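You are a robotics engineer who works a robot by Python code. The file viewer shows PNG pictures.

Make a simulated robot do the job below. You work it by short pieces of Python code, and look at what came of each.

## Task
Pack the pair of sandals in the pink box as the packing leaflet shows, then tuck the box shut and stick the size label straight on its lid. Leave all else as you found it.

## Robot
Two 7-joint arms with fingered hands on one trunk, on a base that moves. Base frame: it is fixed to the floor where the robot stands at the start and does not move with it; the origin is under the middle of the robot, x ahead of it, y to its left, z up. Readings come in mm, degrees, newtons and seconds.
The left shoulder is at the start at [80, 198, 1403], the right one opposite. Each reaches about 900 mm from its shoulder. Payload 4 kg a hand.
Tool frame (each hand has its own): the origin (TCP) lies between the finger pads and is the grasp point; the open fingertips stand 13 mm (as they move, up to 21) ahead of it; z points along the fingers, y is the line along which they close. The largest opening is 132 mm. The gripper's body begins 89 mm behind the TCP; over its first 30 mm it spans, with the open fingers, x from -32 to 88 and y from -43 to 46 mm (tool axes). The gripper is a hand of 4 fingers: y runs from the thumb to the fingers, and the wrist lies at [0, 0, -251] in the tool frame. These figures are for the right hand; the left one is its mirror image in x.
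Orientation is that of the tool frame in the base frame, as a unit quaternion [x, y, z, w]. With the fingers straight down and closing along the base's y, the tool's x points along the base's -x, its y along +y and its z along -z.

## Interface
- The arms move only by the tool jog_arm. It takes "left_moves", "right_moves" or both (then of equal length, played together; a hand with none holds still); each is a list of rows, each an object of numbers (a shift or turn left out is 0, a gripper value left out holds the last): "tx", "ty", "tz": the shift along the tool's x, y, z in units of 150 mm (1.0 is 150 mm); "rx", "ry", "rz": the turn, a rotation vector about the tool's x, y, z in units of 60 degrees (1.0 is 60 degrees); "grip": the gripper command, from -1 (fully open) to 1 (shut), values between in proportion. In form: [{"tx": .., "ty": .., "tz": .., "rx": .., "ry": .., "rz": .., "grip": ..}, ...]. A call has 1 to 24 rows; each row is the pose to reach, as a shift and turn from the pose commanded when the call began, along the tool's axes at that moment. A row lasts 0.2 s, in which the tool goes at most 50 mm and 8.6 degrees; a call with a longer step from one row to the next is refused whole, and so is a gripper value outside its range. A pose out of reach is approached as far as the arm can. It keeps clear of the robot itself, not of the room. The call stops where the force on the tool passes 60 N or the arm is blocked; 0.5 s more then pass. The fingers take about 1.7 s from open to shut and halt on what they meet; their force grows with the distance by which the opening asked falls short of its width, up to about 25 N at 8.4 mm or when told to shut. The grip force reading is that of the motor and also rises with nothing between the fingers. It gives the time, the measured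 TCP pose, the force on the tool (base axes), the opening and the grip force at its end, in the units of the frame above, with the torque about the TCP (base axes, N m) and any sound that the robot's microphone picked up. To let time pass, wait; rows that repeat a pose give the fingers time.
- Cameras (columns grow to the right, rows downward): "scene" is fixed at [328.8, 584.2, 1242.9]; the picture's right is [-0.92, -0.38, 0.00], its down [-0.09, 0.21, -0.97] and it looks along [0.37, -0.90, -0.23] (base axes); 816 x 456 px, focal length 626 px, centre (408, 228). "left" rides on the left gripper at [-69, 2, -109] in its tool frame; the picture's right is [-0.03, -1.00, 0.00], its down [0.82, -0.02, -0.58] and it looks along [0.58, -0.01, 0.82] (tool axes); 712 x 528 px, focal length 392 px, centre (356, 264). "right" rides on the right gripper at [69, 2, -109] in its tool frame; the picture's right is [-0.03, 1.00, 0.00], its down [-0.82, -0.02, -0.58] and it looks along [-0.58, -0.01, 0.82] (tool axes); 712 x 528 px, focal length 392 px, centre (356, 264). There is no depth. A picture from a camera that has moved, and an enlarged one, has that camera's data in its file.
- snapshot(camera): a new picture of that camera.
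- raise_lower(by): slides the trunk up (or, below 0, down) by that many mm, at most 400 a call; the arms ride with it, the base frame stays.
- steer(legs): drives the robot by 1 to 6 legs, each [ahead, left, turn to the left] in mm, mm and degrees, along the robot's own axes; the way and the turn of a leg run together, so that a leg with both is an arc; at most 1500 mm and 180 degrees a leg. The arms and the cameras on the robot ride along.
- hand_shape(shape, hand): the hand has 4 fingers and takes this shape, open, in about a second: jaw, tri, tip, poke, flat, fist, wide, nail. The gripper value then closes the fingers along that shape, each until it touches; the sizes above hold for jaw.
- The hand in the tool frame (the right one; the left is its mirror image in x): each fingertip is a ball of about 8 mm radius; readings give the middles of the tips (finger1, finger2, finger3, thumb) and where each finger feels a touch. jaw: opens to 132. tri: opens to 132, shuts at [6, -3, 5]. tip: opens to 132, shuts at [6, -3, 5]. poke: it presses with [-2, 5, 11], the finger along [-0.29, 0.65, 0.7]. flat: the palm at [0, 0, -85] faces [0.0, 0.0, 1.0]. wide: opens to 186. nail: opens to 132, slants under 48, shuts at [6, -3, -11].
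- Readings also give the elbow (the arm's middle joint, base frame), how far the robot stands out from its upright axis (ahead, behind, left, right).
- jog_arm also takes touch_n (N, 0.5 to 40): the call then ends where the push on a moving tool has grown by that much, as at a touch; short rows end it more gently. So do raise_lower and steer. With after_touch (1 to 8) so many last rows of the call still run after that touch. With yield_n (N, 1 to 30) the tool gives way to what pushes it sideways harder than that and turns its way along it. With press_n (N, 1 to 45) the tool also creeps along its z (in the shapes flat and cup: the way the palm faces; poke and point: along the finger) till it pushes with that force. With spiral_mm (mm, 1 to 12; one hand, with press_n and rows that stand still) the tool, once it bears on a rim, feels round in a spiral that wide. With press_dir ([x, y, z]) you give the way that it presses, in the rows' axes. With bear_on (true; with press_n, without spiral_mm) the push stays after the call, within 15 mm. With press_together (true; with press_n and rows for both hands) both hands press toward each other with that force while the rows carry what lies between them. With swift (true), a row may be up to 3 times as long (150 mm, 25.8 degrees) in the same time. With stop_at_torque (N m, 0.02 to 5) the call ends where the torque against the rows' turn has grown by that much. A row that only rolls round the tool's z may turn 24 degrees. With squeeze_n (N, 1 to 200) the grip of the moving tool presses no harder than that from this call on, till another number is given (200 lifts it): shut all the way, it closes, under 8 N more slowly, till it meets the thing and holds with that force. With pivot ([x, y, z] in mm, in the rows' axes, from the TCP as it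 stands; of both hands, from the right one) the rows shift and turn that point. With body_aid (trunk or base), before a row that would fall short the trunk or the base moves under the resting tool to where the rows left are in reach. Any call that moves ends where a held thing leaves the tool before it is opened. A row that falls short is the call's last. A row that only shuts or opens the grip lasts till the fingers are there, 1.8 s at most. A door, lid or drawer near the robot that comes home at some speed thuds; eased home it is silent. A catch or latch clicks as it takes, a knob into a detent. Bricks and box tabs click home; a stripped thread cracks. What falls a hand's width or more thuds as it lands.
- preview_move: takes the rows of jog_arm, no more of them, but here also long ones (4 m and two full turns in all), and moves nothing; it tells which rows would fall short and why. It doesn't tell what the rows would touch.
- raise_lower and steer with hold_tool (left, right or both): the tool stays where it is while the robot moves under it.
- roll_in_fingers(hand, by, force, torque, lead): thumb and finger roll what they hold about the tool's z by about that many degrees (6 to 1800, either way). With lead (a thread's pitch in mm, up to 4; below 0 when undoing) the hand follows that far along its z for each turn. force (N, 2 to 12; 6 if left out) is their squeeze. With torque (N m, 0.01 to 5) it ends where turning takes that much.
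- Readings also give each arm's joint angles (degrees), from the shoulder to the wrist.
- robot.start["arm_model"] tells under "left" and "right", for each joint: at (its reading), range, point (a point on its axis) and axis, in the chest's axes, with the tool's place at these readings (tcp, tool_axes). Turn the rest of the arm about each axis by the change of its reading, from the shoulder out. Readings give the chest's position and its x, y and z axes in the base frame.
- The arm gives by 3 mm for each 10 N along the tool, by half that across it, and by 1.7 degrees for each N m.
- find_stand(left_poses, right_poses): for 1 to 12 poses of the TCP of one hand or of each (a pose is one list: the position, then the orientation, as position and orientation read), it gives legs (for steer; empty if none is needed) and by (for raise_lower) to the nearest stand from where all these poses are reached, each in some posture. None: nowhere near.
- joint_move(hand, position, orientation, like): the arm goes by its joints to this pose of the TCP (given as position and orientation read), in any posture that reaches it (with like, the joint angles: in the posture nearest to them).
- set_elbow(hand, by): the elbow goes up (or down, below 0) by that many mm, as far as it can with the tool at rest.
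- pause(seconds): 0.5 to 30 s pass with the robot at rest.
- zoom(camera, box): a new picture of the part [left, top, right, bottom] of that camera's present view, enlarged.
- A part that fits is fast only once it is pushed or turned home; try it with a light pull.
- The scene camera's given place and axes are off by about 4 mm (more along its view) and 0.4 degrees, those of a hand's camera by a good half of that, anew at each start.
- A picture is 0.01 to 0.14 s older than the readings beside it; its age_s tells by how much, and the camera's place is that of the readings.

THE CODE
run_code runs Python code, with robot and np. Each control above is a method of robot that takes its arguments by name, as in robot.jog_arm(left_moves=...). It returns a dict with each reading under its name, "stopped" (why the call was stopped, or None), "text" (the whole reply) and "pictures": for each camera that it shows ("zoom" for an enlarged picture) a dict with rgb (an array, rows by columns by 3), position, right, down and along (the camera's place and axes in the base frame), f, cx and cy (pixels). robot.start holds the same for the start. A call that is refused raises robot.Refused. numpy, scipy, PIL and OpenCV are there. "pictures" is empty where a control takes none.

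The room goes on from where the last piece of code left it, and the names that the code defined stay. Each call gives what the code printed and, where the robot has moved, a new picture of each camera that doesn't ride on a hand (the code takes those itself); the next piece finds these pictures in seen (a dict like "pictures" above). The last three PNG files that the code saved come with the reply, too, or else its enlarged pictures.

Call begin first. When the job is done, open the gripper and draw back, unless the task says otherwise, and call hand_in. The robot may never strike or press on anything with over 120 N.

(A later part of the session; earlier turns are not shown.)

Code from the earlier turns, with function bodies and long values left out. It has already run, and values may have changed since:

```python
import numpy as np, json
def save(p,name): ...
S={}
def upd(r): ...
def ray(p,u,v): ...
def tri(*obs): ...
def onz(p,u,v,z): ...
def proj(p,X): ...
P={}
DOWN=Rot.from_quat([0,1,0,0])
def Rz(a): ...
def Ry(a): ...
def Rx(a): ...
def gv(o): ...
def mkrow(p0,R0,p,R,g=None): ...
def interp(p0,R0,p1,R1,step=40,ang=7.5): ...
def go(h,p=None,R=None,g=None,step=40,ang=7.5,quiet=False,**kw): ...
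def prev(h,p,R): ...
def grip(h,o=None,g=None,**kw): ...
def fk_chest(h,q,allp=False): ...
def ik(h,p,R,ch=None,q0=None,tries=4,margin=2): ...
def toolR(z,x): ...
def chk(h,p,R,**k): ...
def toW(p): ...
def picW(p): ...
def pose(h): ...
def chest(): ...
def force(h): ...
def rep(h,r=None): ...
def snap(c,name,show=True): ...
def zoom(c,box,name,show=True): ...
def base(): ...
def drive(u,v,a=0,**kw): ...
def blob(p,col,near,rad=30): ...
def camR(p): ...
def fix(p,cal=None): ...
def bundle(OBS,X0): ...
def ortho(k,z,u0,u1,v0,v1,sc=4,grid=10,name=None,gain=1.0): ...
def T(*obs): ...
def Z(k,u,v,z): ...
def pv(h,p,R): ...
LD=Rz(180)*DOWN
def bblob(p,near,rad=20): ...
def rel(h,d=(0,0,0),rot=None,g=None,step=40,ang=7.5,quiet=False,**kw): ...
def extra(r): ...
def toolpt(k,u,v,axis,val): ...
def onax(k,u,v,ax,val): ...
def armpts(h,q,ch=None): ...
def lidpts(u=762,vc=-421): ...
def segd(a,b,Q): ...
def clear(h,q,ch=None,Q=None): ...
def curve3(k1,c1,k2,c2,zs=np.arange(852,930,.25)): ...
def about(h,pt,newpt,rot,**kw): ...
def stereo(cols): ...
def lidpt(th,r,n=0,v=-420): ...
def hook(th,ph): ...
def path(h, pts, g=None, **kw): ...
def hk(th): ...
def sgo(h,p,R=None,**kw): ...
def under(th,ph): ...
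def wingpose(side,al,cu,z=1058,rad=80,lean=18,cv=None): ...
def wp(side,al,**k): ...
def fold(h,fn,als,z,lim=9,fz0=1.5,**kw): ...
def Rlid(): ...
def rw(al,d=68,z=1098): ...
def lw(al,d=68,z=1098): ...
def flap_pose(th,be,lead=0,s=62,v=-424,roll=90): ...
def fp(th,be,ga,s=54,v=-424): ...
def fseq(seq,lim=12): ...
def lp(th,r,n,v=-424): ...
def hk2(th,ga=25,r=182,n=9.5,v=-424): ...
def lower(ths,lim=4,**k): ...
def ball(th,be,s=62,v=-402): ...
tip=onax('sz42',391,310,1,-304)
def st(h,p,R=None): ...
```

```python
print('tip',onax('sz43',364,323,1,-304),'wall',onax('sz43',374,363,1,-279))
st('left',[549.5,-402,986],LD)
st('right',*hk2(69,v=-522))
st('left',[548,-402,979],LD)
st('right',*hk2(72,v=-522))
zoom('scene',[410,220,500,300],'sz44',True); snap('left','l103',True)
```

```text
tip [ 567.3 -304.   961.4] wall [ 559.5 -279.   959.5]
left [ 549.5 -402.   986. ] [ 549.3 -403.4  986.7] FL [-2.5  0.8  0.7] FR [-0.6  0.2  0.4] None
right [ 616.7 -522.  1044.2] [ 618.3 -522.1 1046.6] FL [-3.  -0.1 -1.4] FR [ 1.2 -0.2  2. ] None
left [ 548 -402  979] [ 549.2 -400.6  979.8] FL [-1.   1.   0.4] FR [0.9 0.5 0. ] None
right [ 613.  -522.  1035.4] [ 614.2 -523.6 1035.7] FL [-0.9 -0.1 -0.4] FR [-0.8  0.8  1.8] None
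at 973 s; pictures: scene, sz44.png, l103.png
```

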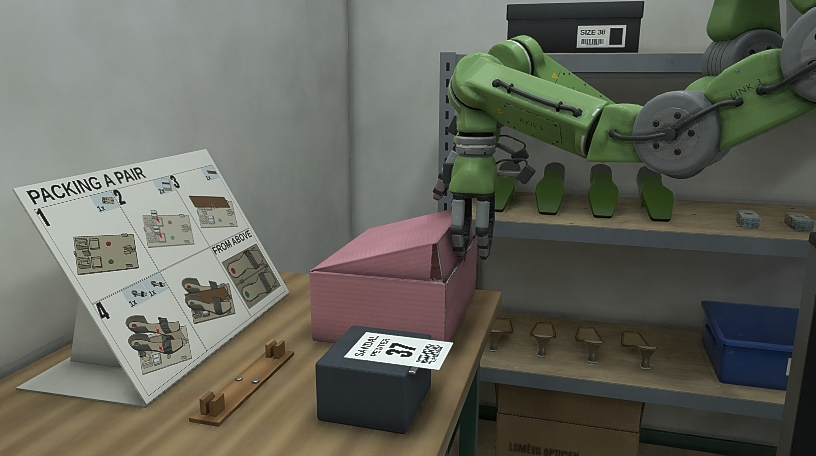

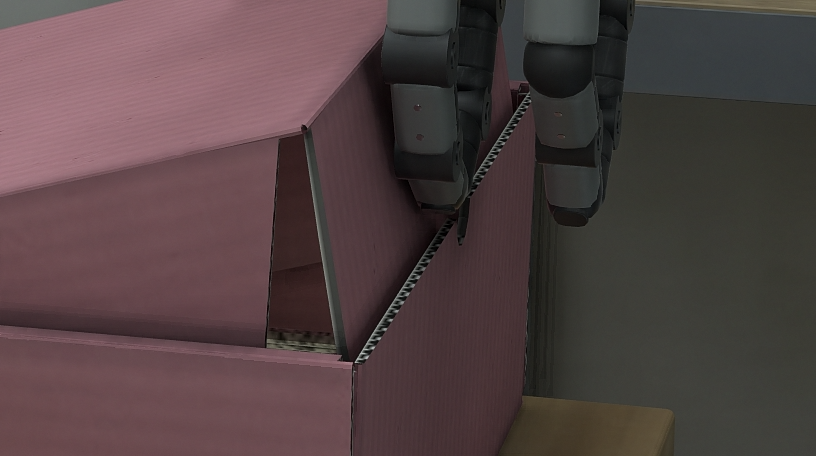

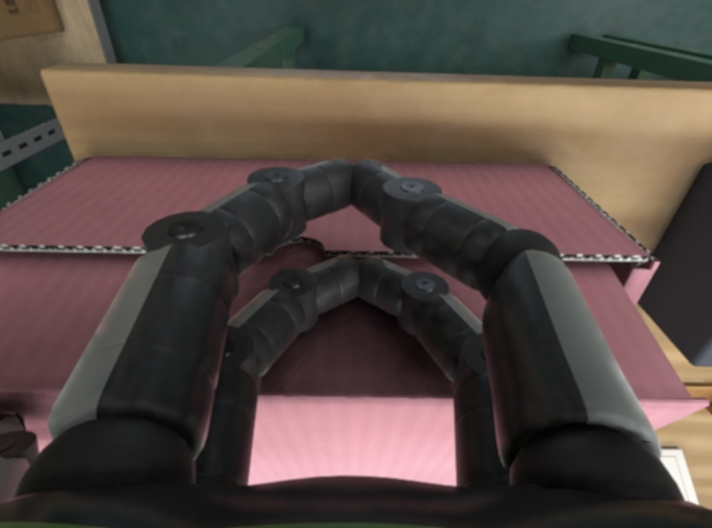

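```python
rel('left',(-22,0,8),step=8)
sgo('left',[505,-330,1040],LD)
HN=np.array([772.,-424.,958.])
lower((75,78,81,84),v=-522,lim=6)
zoom('scene',[300,190,510,365],'sz45',True)
```

```text
left pos [ 527.3 -401.4  987.2] z [-0.0, -0.002, -1.0] y [-0.003, -1.0, 0.002] F [ 0.7 -0.4 -0.2] M [0.0, 0.02, 0.02] open 0.0 gf 24.6 stop None
left pos [ 503.8 -329.2 1040.6] z [-0.0, -0.006, -1.0] y [0.007, -1.0, 0.006] F [-0.9  0.2 -0.3] M [-0.03, -0.02, -0.05] open 0.0 gf 24.5 stop None
75 [ 611.2 -519.7 1023.8] [-0.3 -0.2  1.6] None
78 [ 609.8 -521.9 1017. ] [-0.9  1.1  1.5] None
81 [ 609.3 -522.4 1009.8] [1.3 0.  1.2] None
84 [ 607.8 -521.3 1003.2] [ 4.7 -0.4  9.6] None
halt
at 979 s; pictures: scene, sz45.png
```

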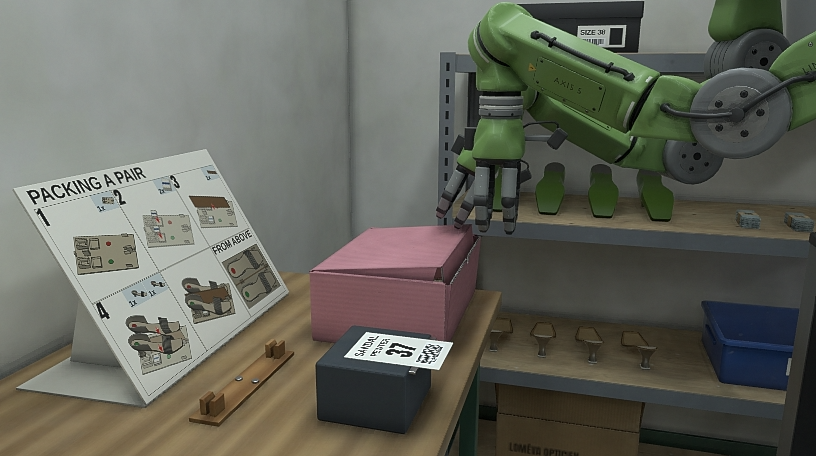

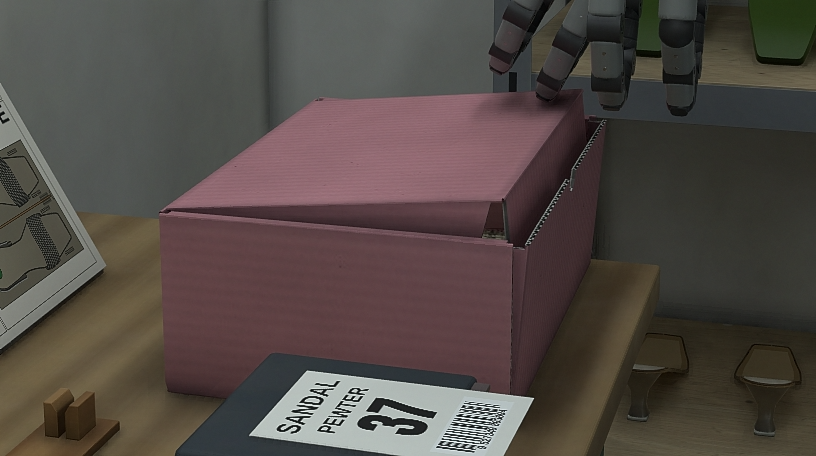

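```python
p,R=hk2(82.5,v=-522); go('right',p,R,step=4); r=robot.pause(seconds=0.6); upd(r); print(S['right_mean force'])
zoom('scene',[410,220,500,300],'sz46',True)
snap('left','l104',True); snap('right','r104',True)
```

```text
right pos [ 607.8 -521.  1004.2] z [0.422, 0.001, -0.906] y [-0.002, 1.0, 0.0] F [ 4.5  0.9 10.8] M [0.02, 0.03, -0.04] open 0.0 gf 25.0 stop None
[4.6, 1.35, 10.58]
at 980 s; pictures: scene, sz46.png, l104.png, r104.png
```

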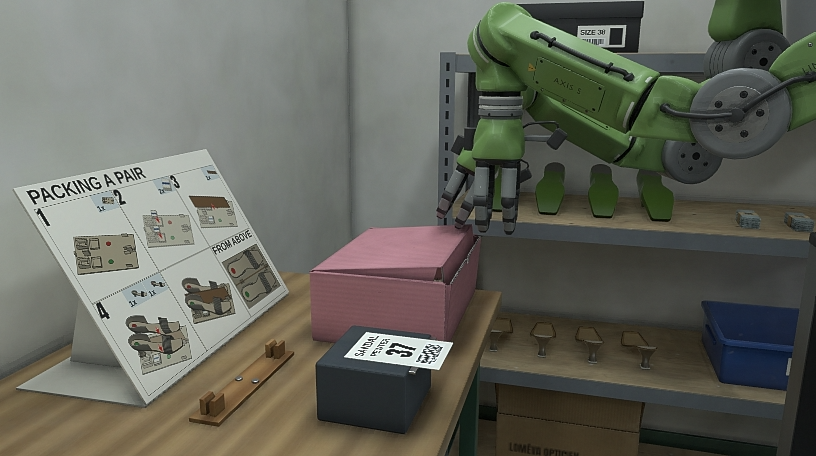

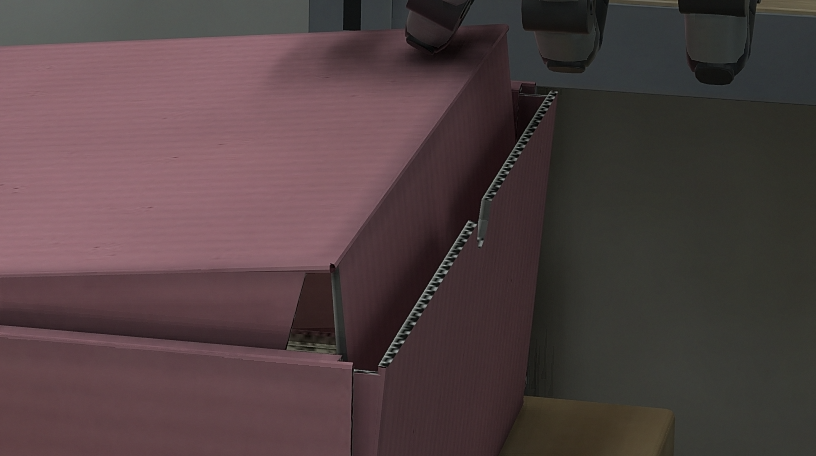

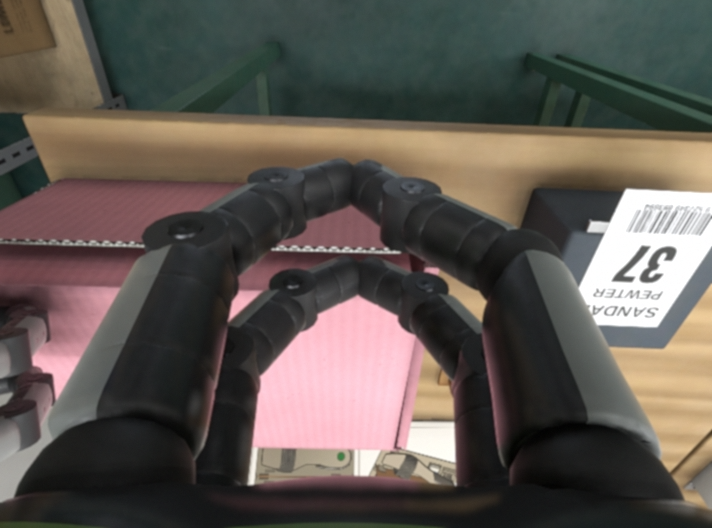

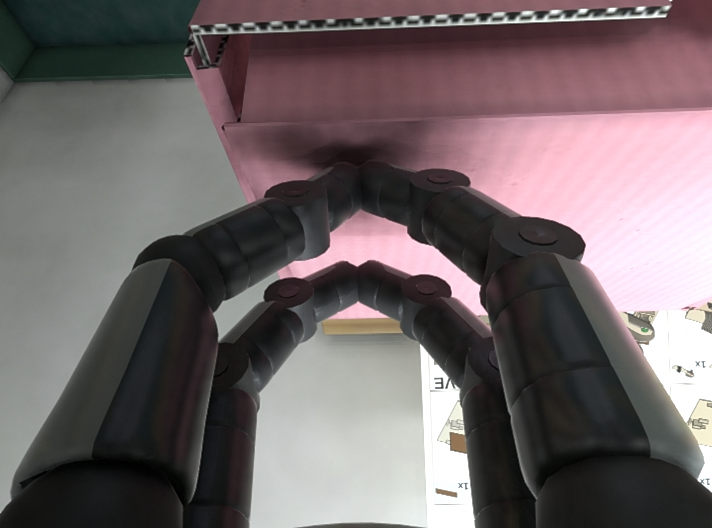

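```python
rel('right',(0,0,4),step=4)
print('crease L',onax('sz46',333,267,1,-288),'R',onax('sz46',508,27,1,-556),'side wall end',onax('sz46',352,365,1,-279),'front wall top',onax('sz46',384,366,1,-281))
for k,v in P.items():
    pos=np.array(v['position']); al=np.array(v['along'])
    if k[0] in 'lr' and len(k)>=3 and al[2]<-0.6 and 480<pos[0]<800 and -620<pos[1]<-230: print(k,pos.round(0),al.round(2),round(v['f']))
```

```text
right pos [ 606.  -522.1 1003.5] z [0.417, 0.003, -0.909] y [-0.001, 1.0, 0.003] F [2.7 0.3 4.9] M [0.05, 0.0, -0.01] open 0.0 gf 24.4 stop None
crease L [ 572.1 -288.   980.6] R [ 574.4 -556.   981.2] side wall end [ 565.  -279.   958.5] front wall top [ 557.3 -281.   958.3]
rc0 [ 543. -445. 1161.] [ 0.6 -0.  -0.8] 392
rc1 [ 545. -446. 1161.] [ 0.6  0.  -0.8] 392
rc2 [ 570. -379. 1128.] [ 0.6 -0.  -0.8] 392
rc3 [ 576. -412. 1159.] [ 0.4 -0.4 -0.8] 392
rc4 [ 605. -381. 1147.] [ 0.  -0.6 -0.8] 392
rc5 [ 589. -429. 1154.] [ 0.3 -0.  -0.9] 392
rz5 [ 589. -429. 1154.] [ 0.3 -0.  -0.9] 862
rz6 [ 589. -429. 1154.] [ 0.3 -0.  -0.9] 1724
l12 [ 688. -372. 1038.] [-0.6 -0.  -0.8] 392
l13 [ 687. -365.  995.] [-0.6 -0.1 -0.8] 392
l14 [ 684. -363.  986.] [-0.6 -0.1 -0.8] 392
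l15 [ 685. -364. 1036.] [-0.6 -0.1 -0.8] 392
l21 [ 611. -376. 1053.] [ 0.7  0.  -0.7] 392
l22 [ 634. -369.  980.] [ 0.7  0.  -0.7] 392
l23 [ 587. -368. 1080.] [ 0.7  0.  -0.7] 392
l29 [ 657. -247. 1114.] [ 0.  -0.7 -0.7] 392
r10 [ 528. -546. 1154.] [ 0.6  0.1 -0.8] 392
l30 [ 661. -247. 1044.] [ 0.  -0.7 -0.7] 392
lza [ 661. -247. 1029.] [ 0.  -0.7 -0.7] 2299
lzb [ 661. -247. 1029.] [ 0.  -0.7 -0.7] 2069
l31 [ 662. -246.  997.] [ 0.  -0.7 -0.7] 392
l32 [ 661. -249. 1126.] [ 0.  -0.7 -0.7] 392
r11 [ 528. -548. 1154.] [ 0.6  0.1 -0.8] 392
l46 [ 663. -284. 1160.] [ 0.2 -0.5 -0.9] 392
lz46 [ 663. -284. 1160.] [ 0.2 -0.5 -0.9] 872
l47 [ 656. -288. 1070.] [ 0.2 -0.5 -0.8] 392
lz47 [ 656. -288. 1070.] [ 0.2 -0.5 -0.8] 1163
l48 [ 656. -285. 1045.] [ 0.2 -0.5 -0.8] 392
lz48 [ 656. -285. 1045.] [ 0.2 -0.5 -0.8] 1163
l49 [ 659. -287. 1046.] [ 0.2 -0.5 -0.8] 392
l50 [ 647. -287. 1143.] [ 0.2 -0.5 -0.8] 392
lz50 [ 647. -287. 1143.] [ 0.2 -0.5 -0.8] 627
l52 [ 618. -275. 1142.] [ 0.  -0.7 -0.8] 392
l54 [ 704. -257. 1064.] [ 0.1 -0.6 -0.8] 392
l55 [ 705. -257. 1047.] [ 0.1 -0.6 -0.8] 392
l56 [ 683. -441.  980.] [-0.6 -0.  -0.8] 392
l57 [ 610. -279. 1114.] [ 0.  -0.6 -0.8] 392
lz57 [ 610. -279. 1114.] [ 0.  -0.6 -0.8] 2069
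l58 [ 640. -274. 1100.] [ 0.  -0.6 -0.8] 392
lz58 [ 638. -274. 1095.] [ 0.  -0.6 -0.8] 2069
lz59 [ 640. -274. 1100.] [ 0.  -0.6 -0.8] 2069
l60 [ 772. -502. 1189.] [ 0.6  0.  -0.8] 392
l61 [ 791. -475. 1058.] [ 0.5 -0.1 -0.8] 392
l62 [ 789. -476. 1031.] [ 0.5 -0.1 -0.8] 392
l63 [ 789. -476. 1054.] [ 0.5 -0.1 -0.8] 392
l65 [ 657. -288. 1162.] [-0.2 -0.5 -0.9] 392
lz65 [ 657. -288. 1162.] [-0.2 -0.5 -0.9] 872
l66 [ 663. -289. 1073.] [-0.2 -0.5 -0.9] 392
lz66 [ 663. -289. 1073.] [-0.2 -0.5 -0.9] 1380
l67 [ 662. -290. 1048.] [-0.2 -0.5 -0.9] 392
lz67 [ 662. -290. 1048.] [-0.2 -0.5 -0.9] 1380
l68 [ 661. -291. 1049.] [-0.2 -0.5 -0.9] 392
l69 [ 662. -291. 1148.] [-0.2 -0.5 -0.8] 392
r17 [ 614. -422. 1196.] [ 0.4 -0.  -0.9] 392
rz17 [ 614. -422. 1196.] [ 0.4 -0.  -0.9] 620
r19 [ 575. -551. 1202.] [ 0.5  0.5 -0.7] 392
r20 [ 559. -428. 1183.] [ 0.6 -0.  -0.8] 392
l70 [ 568. -289. 1095.] [ 0.6  0.1 -0.8] 392
l77 [ 605. -276. 1185.] [ 0.8 -0.  -0.6] 392
lz77 [ 604. -276. 1185.] [ 0.8 -0.  -0.6] 1035
l78 [ 612. -331. 1187.] [ 0.7  0.2 -0.6] 392
l79 [ 604. -281. 1185.] [ 0.8 -0.  -0.6] 392
l80 [ 604. -281. 1185.] [ 0.8 -0.  -0.6] 392
l81 [ 631. -371. 1185.] [ 0.6  0.4 -0.6] 392
l82 [ 608. -318. 1183.] [ 0.8  0.2 -0.6] 392
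l83 [ 520. -287. 1186.] [ 0.8  0.  -0.6] 392
lz83 [ 520. -287. 1186.] [ 0.8  0.  -0.6] 517
lz84 [ 520. -287. 1186.] [ 0.8  0.  -0.6] 1035
lz85 [ 520. -287. 1186.] [ 0.8  0.  -0.6] 862
l85 [ 638. -382. 1184.] [ 0.6  0.5 -0.6] 392
l86 [ 521. -295. 1188.] [ 0.8  0.  -0.6] 392
lz86 [ 521. -295. 1188.] [ 0.8  0.  -0.6] 1035
lz87 [ 521. -295. 1188.] [ 0.8  0.  -0.6] 862
r92 [ 625. -582. 1197.] [ 0.7  0.1 -0.7] 392
r93 [ 641. -472. 1192.] [ 0.6 -0.4 -0.7] 392
r94 [ 548. -558. 1201.] [ 0.7  0.  -0.7] 392
rz94 [ 548. -558. 1201.] [ 0.7  0.  -0.7] 1035
r95 [ 647. -463. 1196.] [ 0.6 -0.4 -0.7] 392
r96 [ 549. -548. 1199.] [ 0.7 -0.  -0.7] 392
rz96 [ 549. -548. 1199.] [ 0.7 -0.  -0.7] 1035
l90 [ 543. -293. 1200.] [ 0.7  0.  -0.7] 392
lz90 [ 543. -293. 1200.] [ 0.7  0.  -0.7] 1035
l92 [ 547. -296. 1198.] [ 0.7  0.  -0.7] 392
lz92 [ 547. -296. 1198.] [ 0.7  0.  -0.7] 1035
l93 [ 645. -381. 1193.] [ 0.6  0.5 -0.7] 392
l94 [ 546. -295. 1199.] [ 0.7  0.  -0.7] 392
lz94 [ 546. -295. 1199.] [ 0.7  0.  -0.7] 1035
r100 [ 648. -492. 1346.] [ 0.4  0.6 -0.7] 392
r101 [ 723. -492. 1316.] [ 0.4  0.6 -0.7] 392
l102 [ 482. -406. 1102.] [ 0.6  0.  -0.8] 392
at 980 s; pictures: scene
```

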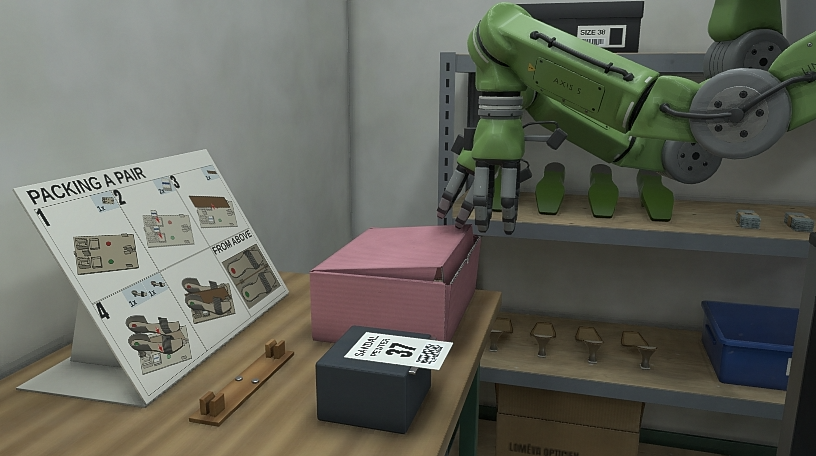

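```python
from PIL import Image
def showP(name,out,box=None,sc=1.5,gain=1.0):
    im=np.array(P[name]['rgb']).astype(float)*gain
    im=Image.fromarray(np.clip(im,0,255).astype(np.uint8))
    if box: im=im.crop(box)
    im=im.resize((int(im.width*sc),int(im.height*sc)),Image.LANCZOS); im.save(out+'.png')
showP('rz5','v1',gain=1.3); showP('rz17','v2',gain=1.3); showP('r20','v3',gain=1.1)
```

```text
at 980 s; pictures: v1.png, v2.png, v3.png
```

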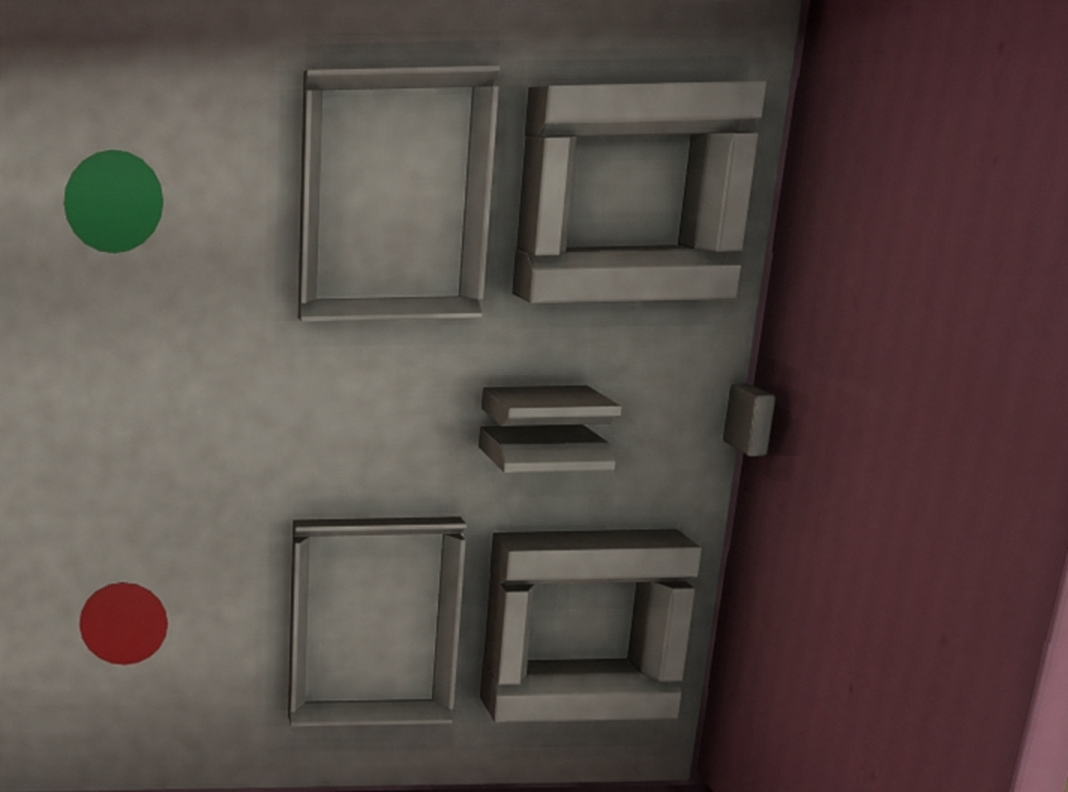

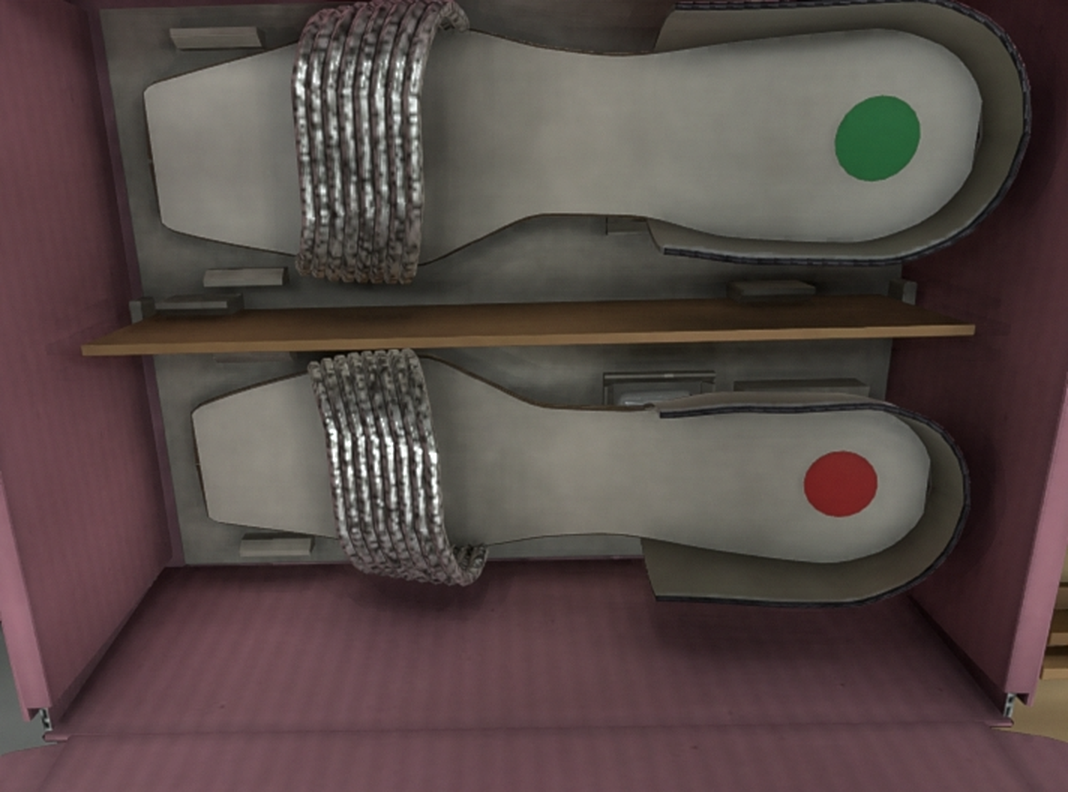

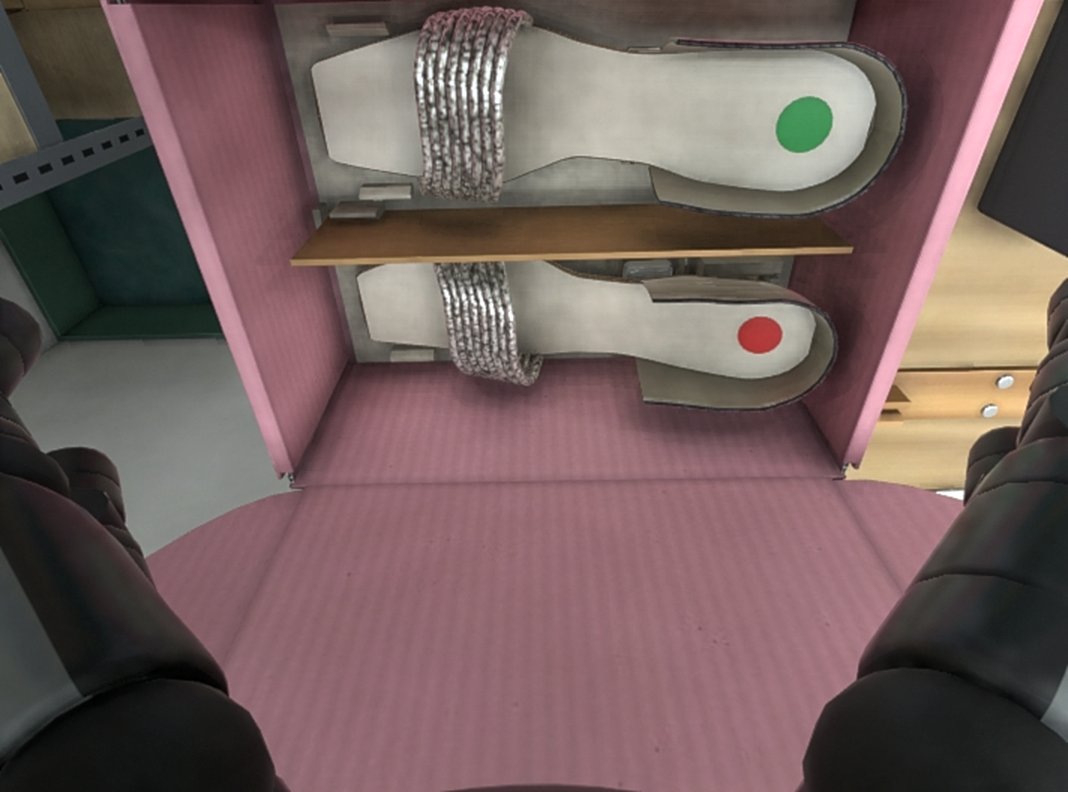

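```python
showP('lz85','v1',box=(230,40,400,360),sc=3,gain=2.0); showP('lz87','v2',box=(230,20,400,340),sc=3,gain=2.0); showP('r96','v3',box=(310,0,450,180),sc=5,gain=1.2)
```

```text
at 980 s; pictures: v1.png, v2.png, v3.png
```

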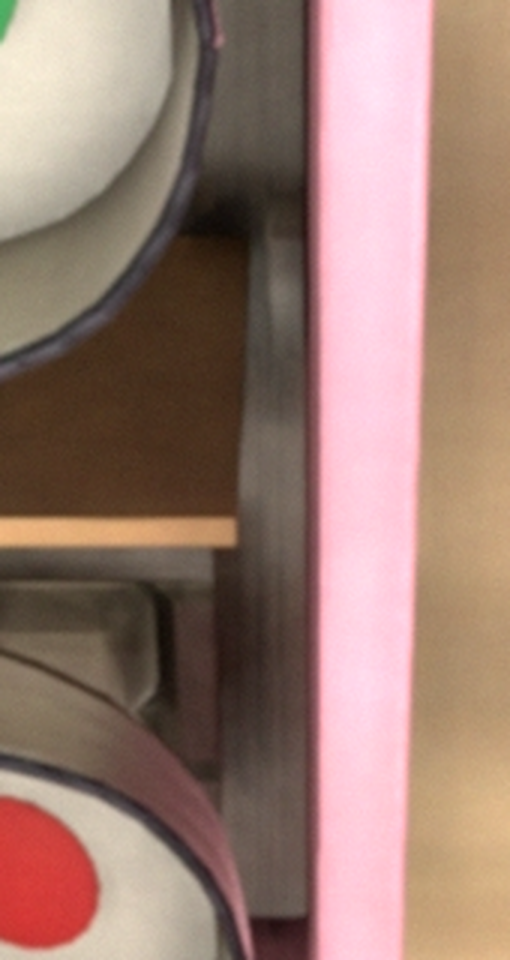

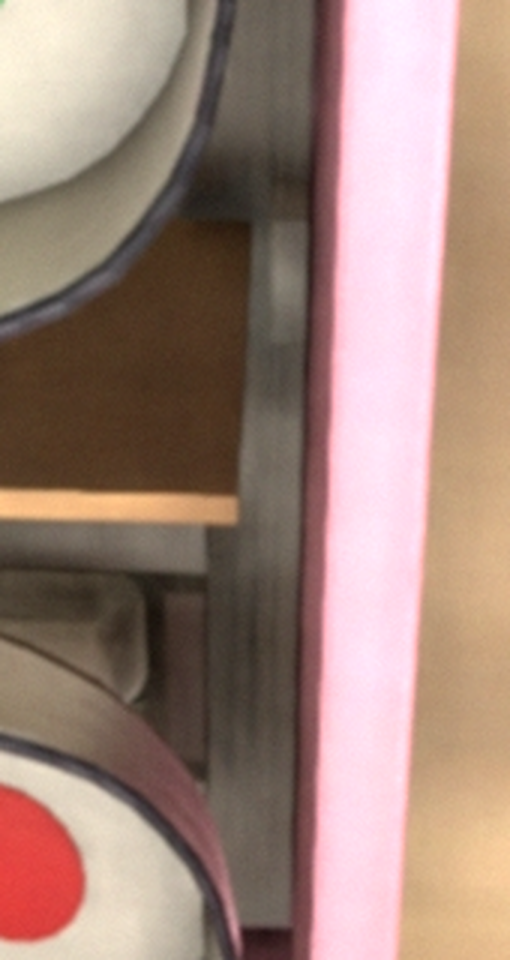

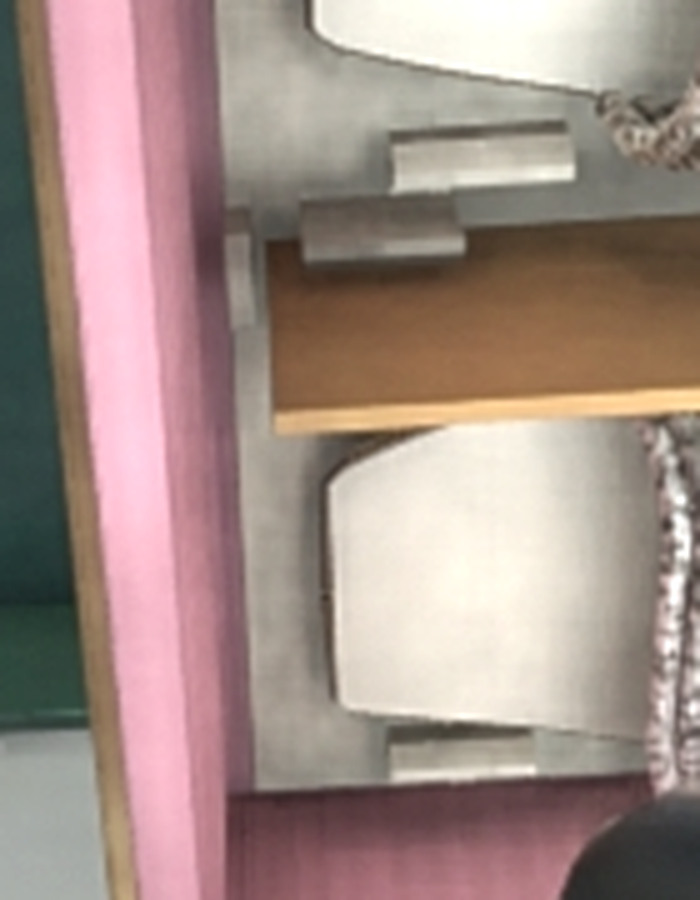

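```python
for zb in (854,856,858):
    b=onax('rz5',725/1.5,443/1.5,2,zb); t=onax('rz5',746/1.5,455/1.5,1,b[1]); t2=onax('rz5',768/1.5,455/1.5,2,t[2]); print(zb,b,t,t2, 'wall foot',onax('rz5',748/1.5,470/1.5,2,853),'plate edge',onax('rz5',738/1.5,470/1.5,2,zb))
print('stop by two views', T(('lz85',230+287/3,40+238/3),('lz87',230+288/3,20+218/3)))
# wing depth from triangulated corners
print('wing corners', np.linalg.norm(np.cross(np.array([666.4,0,1052.9])-np.array([757.5,0,958]),np.array([np.sin(np.radians(4.7)),0,np.cos(np.radians(4.7))]))))
showP('rc2','v1',sc=1.5,gain=1.3); showP('rc4','v2',sc=1.5,gain=1.3)
```

```text
854 [ 668.7 -291.1  854. ] [ 668.7 -291.1  865. ] [ 668.8 -286.1  865. ] wall foot [ 675.7 -284.3  853. ] plate edge [ 675.4 -287.2  854. ]
856 [ 668.1 -292.1  856. ] [ 668.2 -292.1  866.9] [ 668.3 -287.1  866.9] wall foot [ 675.7 -284.3  853. ] plate edge [ 674.8 -288.2  856. ]
858 [ 667.6 -293.   858. ] [ 667.6 -293.   868.8] [ 667.8 -288.1  868.8] wall foot [ 675.7 -284.3  853. ] plate edge [ 674.2 -289.1  858. ]
stop by two views (array([ 592.6, -290.7, 1001. ]), [3.1, 3.1])
wing corners 98.56963040811405
at 980 s; pictures: v1.png, v2.png
```

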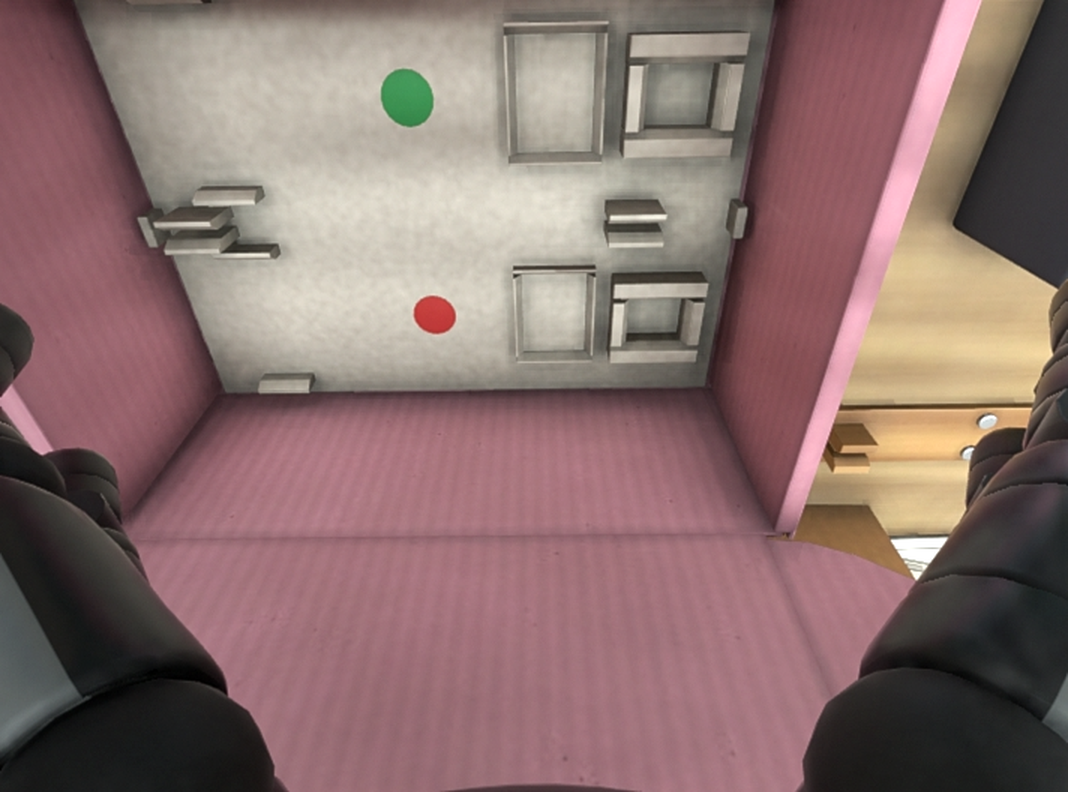

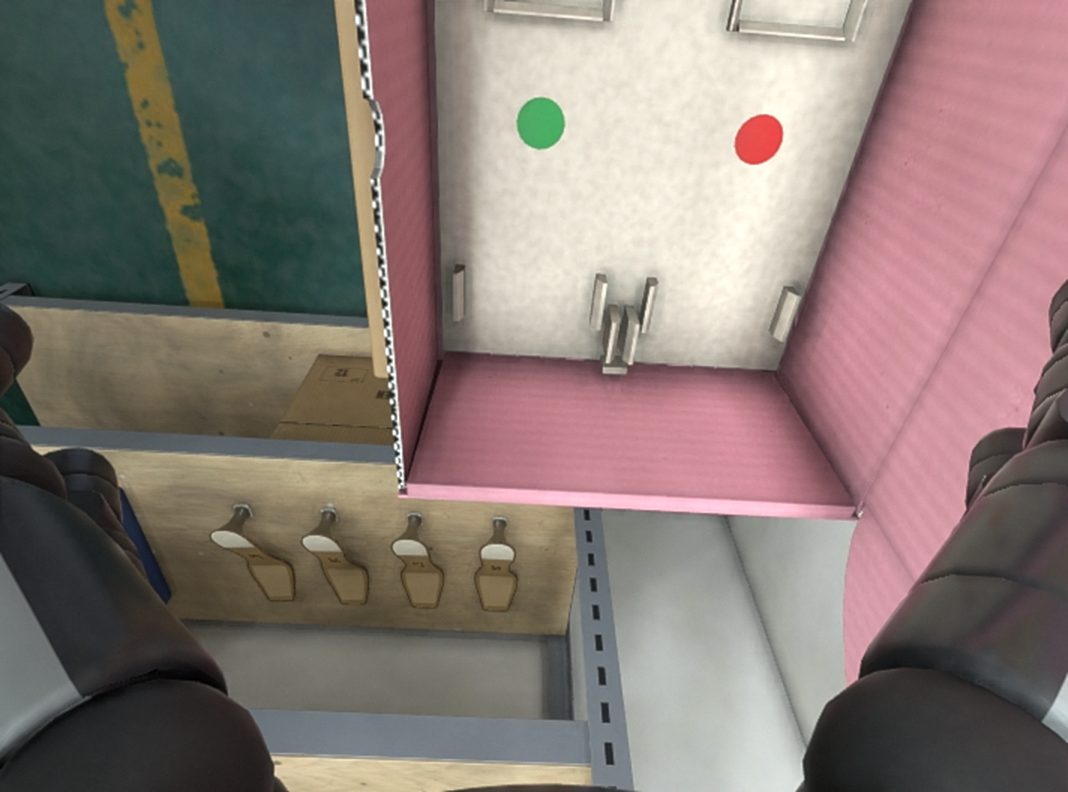

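```python
for i in range(6):
    rel('right',(0.3,0,-1.5),step=2,quiet=True); f=force('right'); print(pose('right')[0].round(1),f.round(1),S.get('stopped'), S.get('sound'))
    if f[2]>16: break
zoom('scene',[410,220,500,300],'sz47',True)
```

```text
[ 605.9 -522.  1003.5] [-0.6 -0.   6.9] None None
[ 605.8 -521.9 1003.3] [2.  0.7 9.5] None None
[ 605.2 -521.5 1003.2] [ 1.2  0.8 12.5] None None
[ 605.3 -521.3 1002.9] [ 0.3 -1.4 14. ] None None
[ 605.3 -521.3 1002.8] [ 0.4  0.4 17. ] None None
at 983 s; pictures: scene, sz47.png
```

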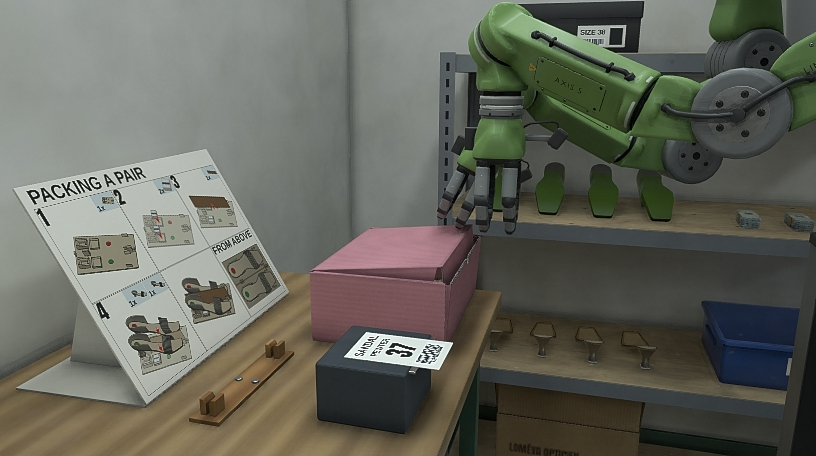

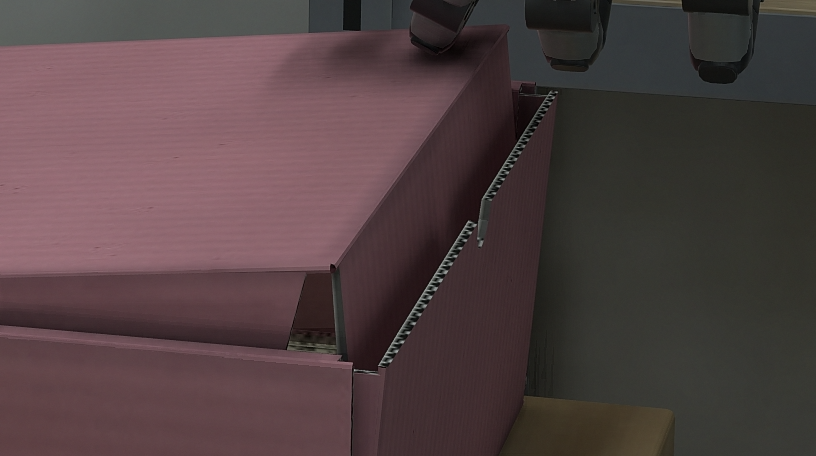

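```python
rel('right',(0,0,12),step=4)
for th in (76,70,62,55):
    p,R=hk2(th,v=-522); go('right',p,R,step=8,quiet=True); print(th,force('right').round(1))
r=robot.pause(seconds=1.0); upd(r)
zoom('scene',[300,170,510,365],'sz48',True)
```

```text
right pos [ 605.1 -523.  1005.8] z [0.417, 0.001, -0.909] y [-0.002, 1.0, 0.001] F [-0.1  0.2 -0.5] M [0.0, 0.0, 0.02] open 0.0 gf 25.3 stop None
76 [0.2 0.3 0.2]
70 [-0.4  0.   0.3]
62 [ 0.1 -0.4 -0.8]
55 [-0.5  0.2  0.6]
at 989 s; pictures: scene, sz48.png
```

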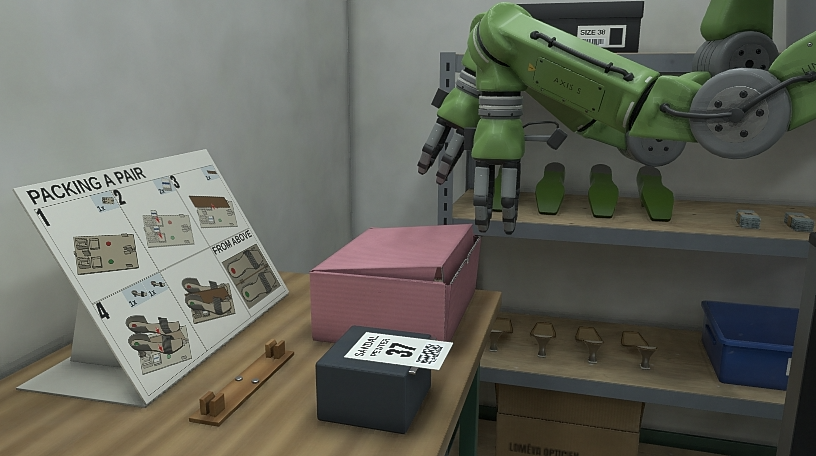

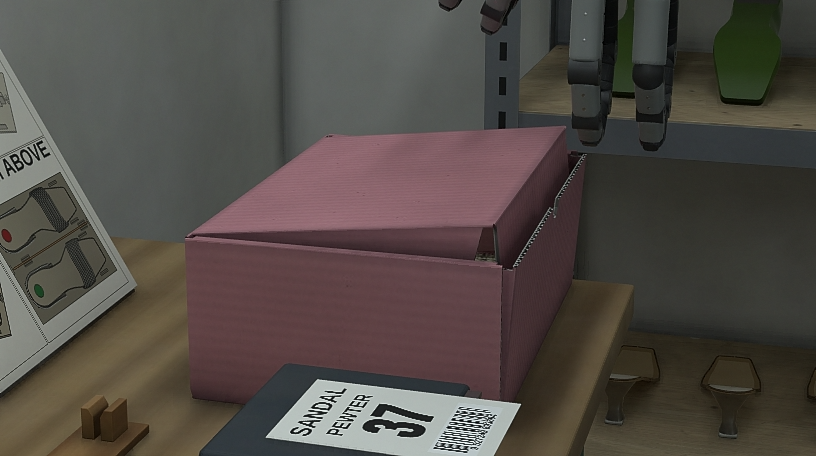

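```python
sgo('left',[505,-200,1070],LD)
sgo('right',[601,-470,1040],Ry(14)*DOWN,g=-1)
snap('right','r105',True); zoom('right',[0,30,712,230],'rz105',True)
```

```text
left pos [ 505.3 -196.8 1068.4] z [-0.002, 0.0, -1.0] y [0.003, -1.0, -0.0] F [ 0.9 -0.7 -0.1] M [0.0, 0.0, 0.01] open 0.0 gf 25.0 stop None
right pos [ 602.  -470.9 1040.5] z [-0.241, -0.003, -0.971] y [0.005, 1.0, -0.005] F [ 0.6  0.  -0.1] M [0.04, 0.01, 0.04] open 132.0 gf 0.0 stop None
at 993 s; pictures: scene, r105.png, rz105.png
```

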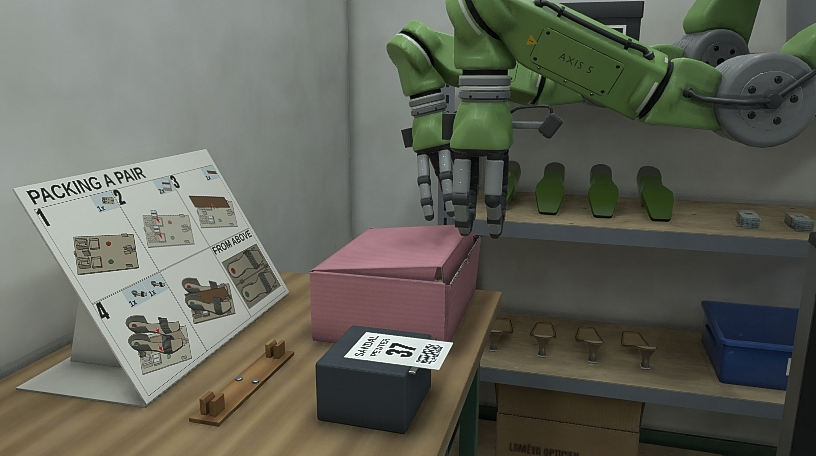

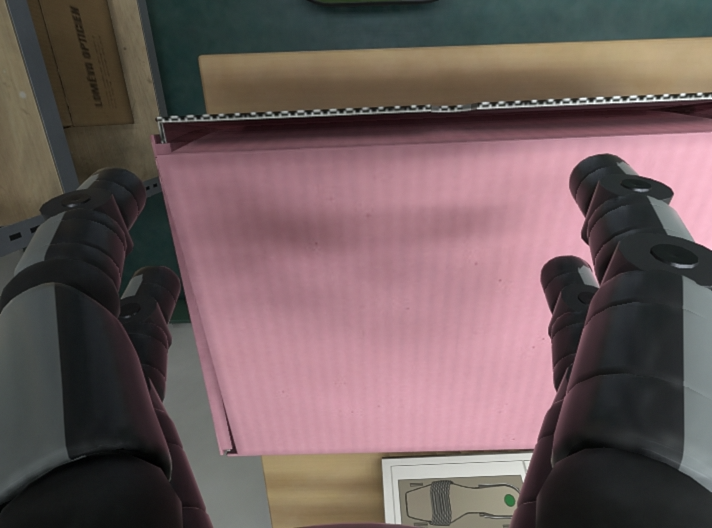

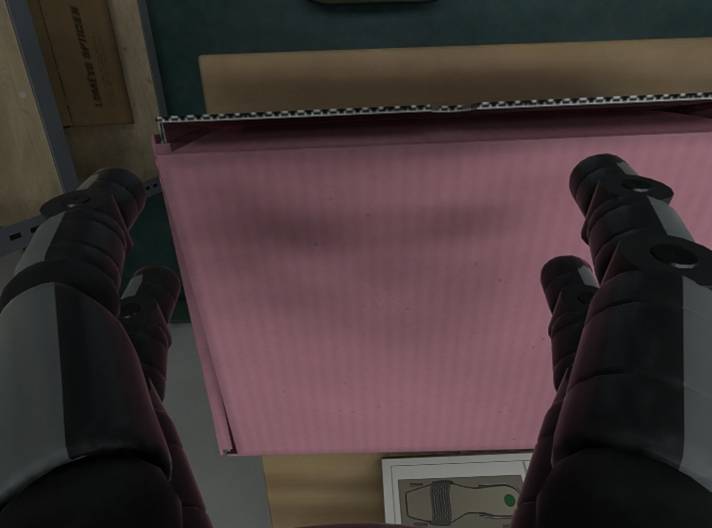

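```python
print('crease',onax('r105',450,140,2,982),onax('r105',170,155,2,982),'wall top',onax('r105',400,109,2,958.5))
HN=np.array([773.,-424.,958.])
def ft(th,r=211.5,n=-9,v=-424): return lp(th,r,n,v)-DOWN.apply([-18,0,5])
sgo('right',[560,-440,1030],DOWN,g=1)
sgo('right',ft(83.5,r=226)+[0,0,25],DOWN)
sgo('right',ft(83.5,r=226),DOWN,step=10,touch_n=3)
go('right',ft(83.5,r=208),DOWN,step=2,touch_n=2)
zoom('scene',[410,200,520,300],'sz49',True)
```

```text
crease [ 572.5 -431.7  982. ] [ 574.5 -552.9  982. ] wall top [ 559.4 -450.8  958.5]
right pos [ 556.2 -439.8 1033.5] z [0.004, 0.002, -1.0] y [0.003, 1.0, 0.002] F [0.5 0.3 0.3] M [-0.05, -0.04, -0.05] open 116.6 gf 0.2 stop None
right pos [ 532.5 -423.5 1001.5] z [0.002, -0.0, -1.0] y [-0.007, 1.0, -0.0] F [ 0.3 -0.4  0.8] M [-0.01, 0.0, -0.04] open 48.5 gf 0.0 stop None
right pos [ 528.8 -424.5  978.1] z [0.002, -0.004, -1.0] y [0.001, 1.0, -0.004] F [-0.1 -0.1  0.2] M [0.02, -0.01, -0.02] open 0.0 gf 24.8 stop None
right pos [ 547.3 -424.7  978.5] z [-0.006, 0.004, -1.0] y [0.003, 1.0, 0.004] F [-0.3  0.2 -0.9] M [0.0, 0.01, -0.01] open 0.0 gf 25.5 stop None
at 1001 s; pictures: scene, sz49.png
```

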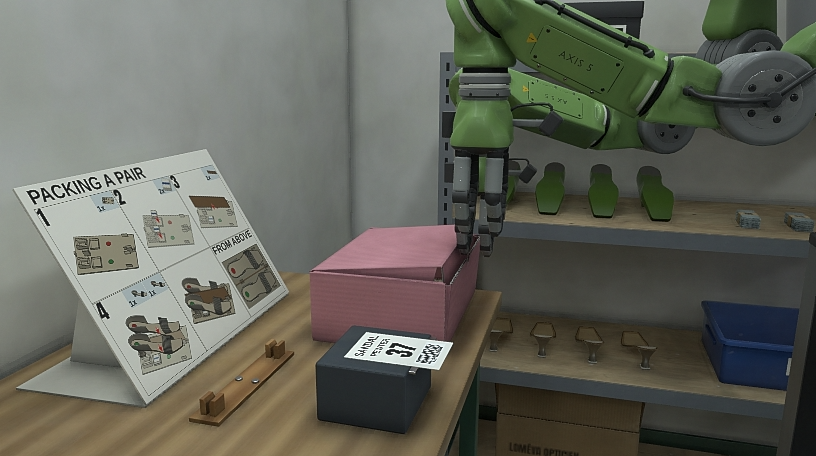

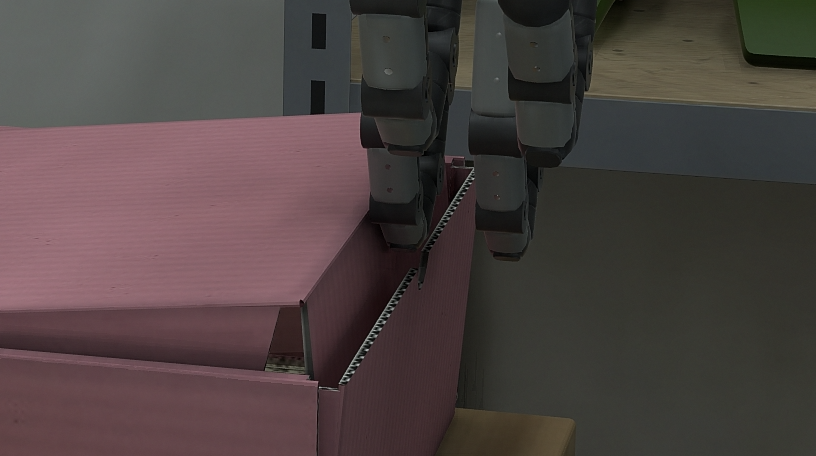

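```python
rr=208
for i in range(4):
    rr-=1.0; go('right',ft(83.5,r=rr),DOWN,step=2,quiet=True); f=force('right'); print(rr,pose('right')[0].round(1),f.round(1))
    if f[0]<-1.6: break
for th in (81,78,75):
    rr-=0.5; go('right',ft(th,r=rr),DOWN,step=3,quiet=True); f=force('right'); print(th,rr,pose('right')[0].round(1),f.round(1))
zoom('scene',[300,170,520,365],'sz50',True)
```

```text
207.0 [ 548.8 -424.2  977.4] [-1.3  0.1  1.1]
206.0 [ 549.  -423.1  977.1] [-2.5 -0.4  1.4]
81 205.5 [ 550.8 -424.9  986.2] [-1.9 -0.2  0. ]
78 205.0 [ 552.7 -422.9  996.4] [-2.5 -1.5 -0.1]
75 204.5 [ 554.2 -424.8 1006.3] [-0.4  0.7 -0.2]
at 1005 s; pictures: scene, sz50.png
```

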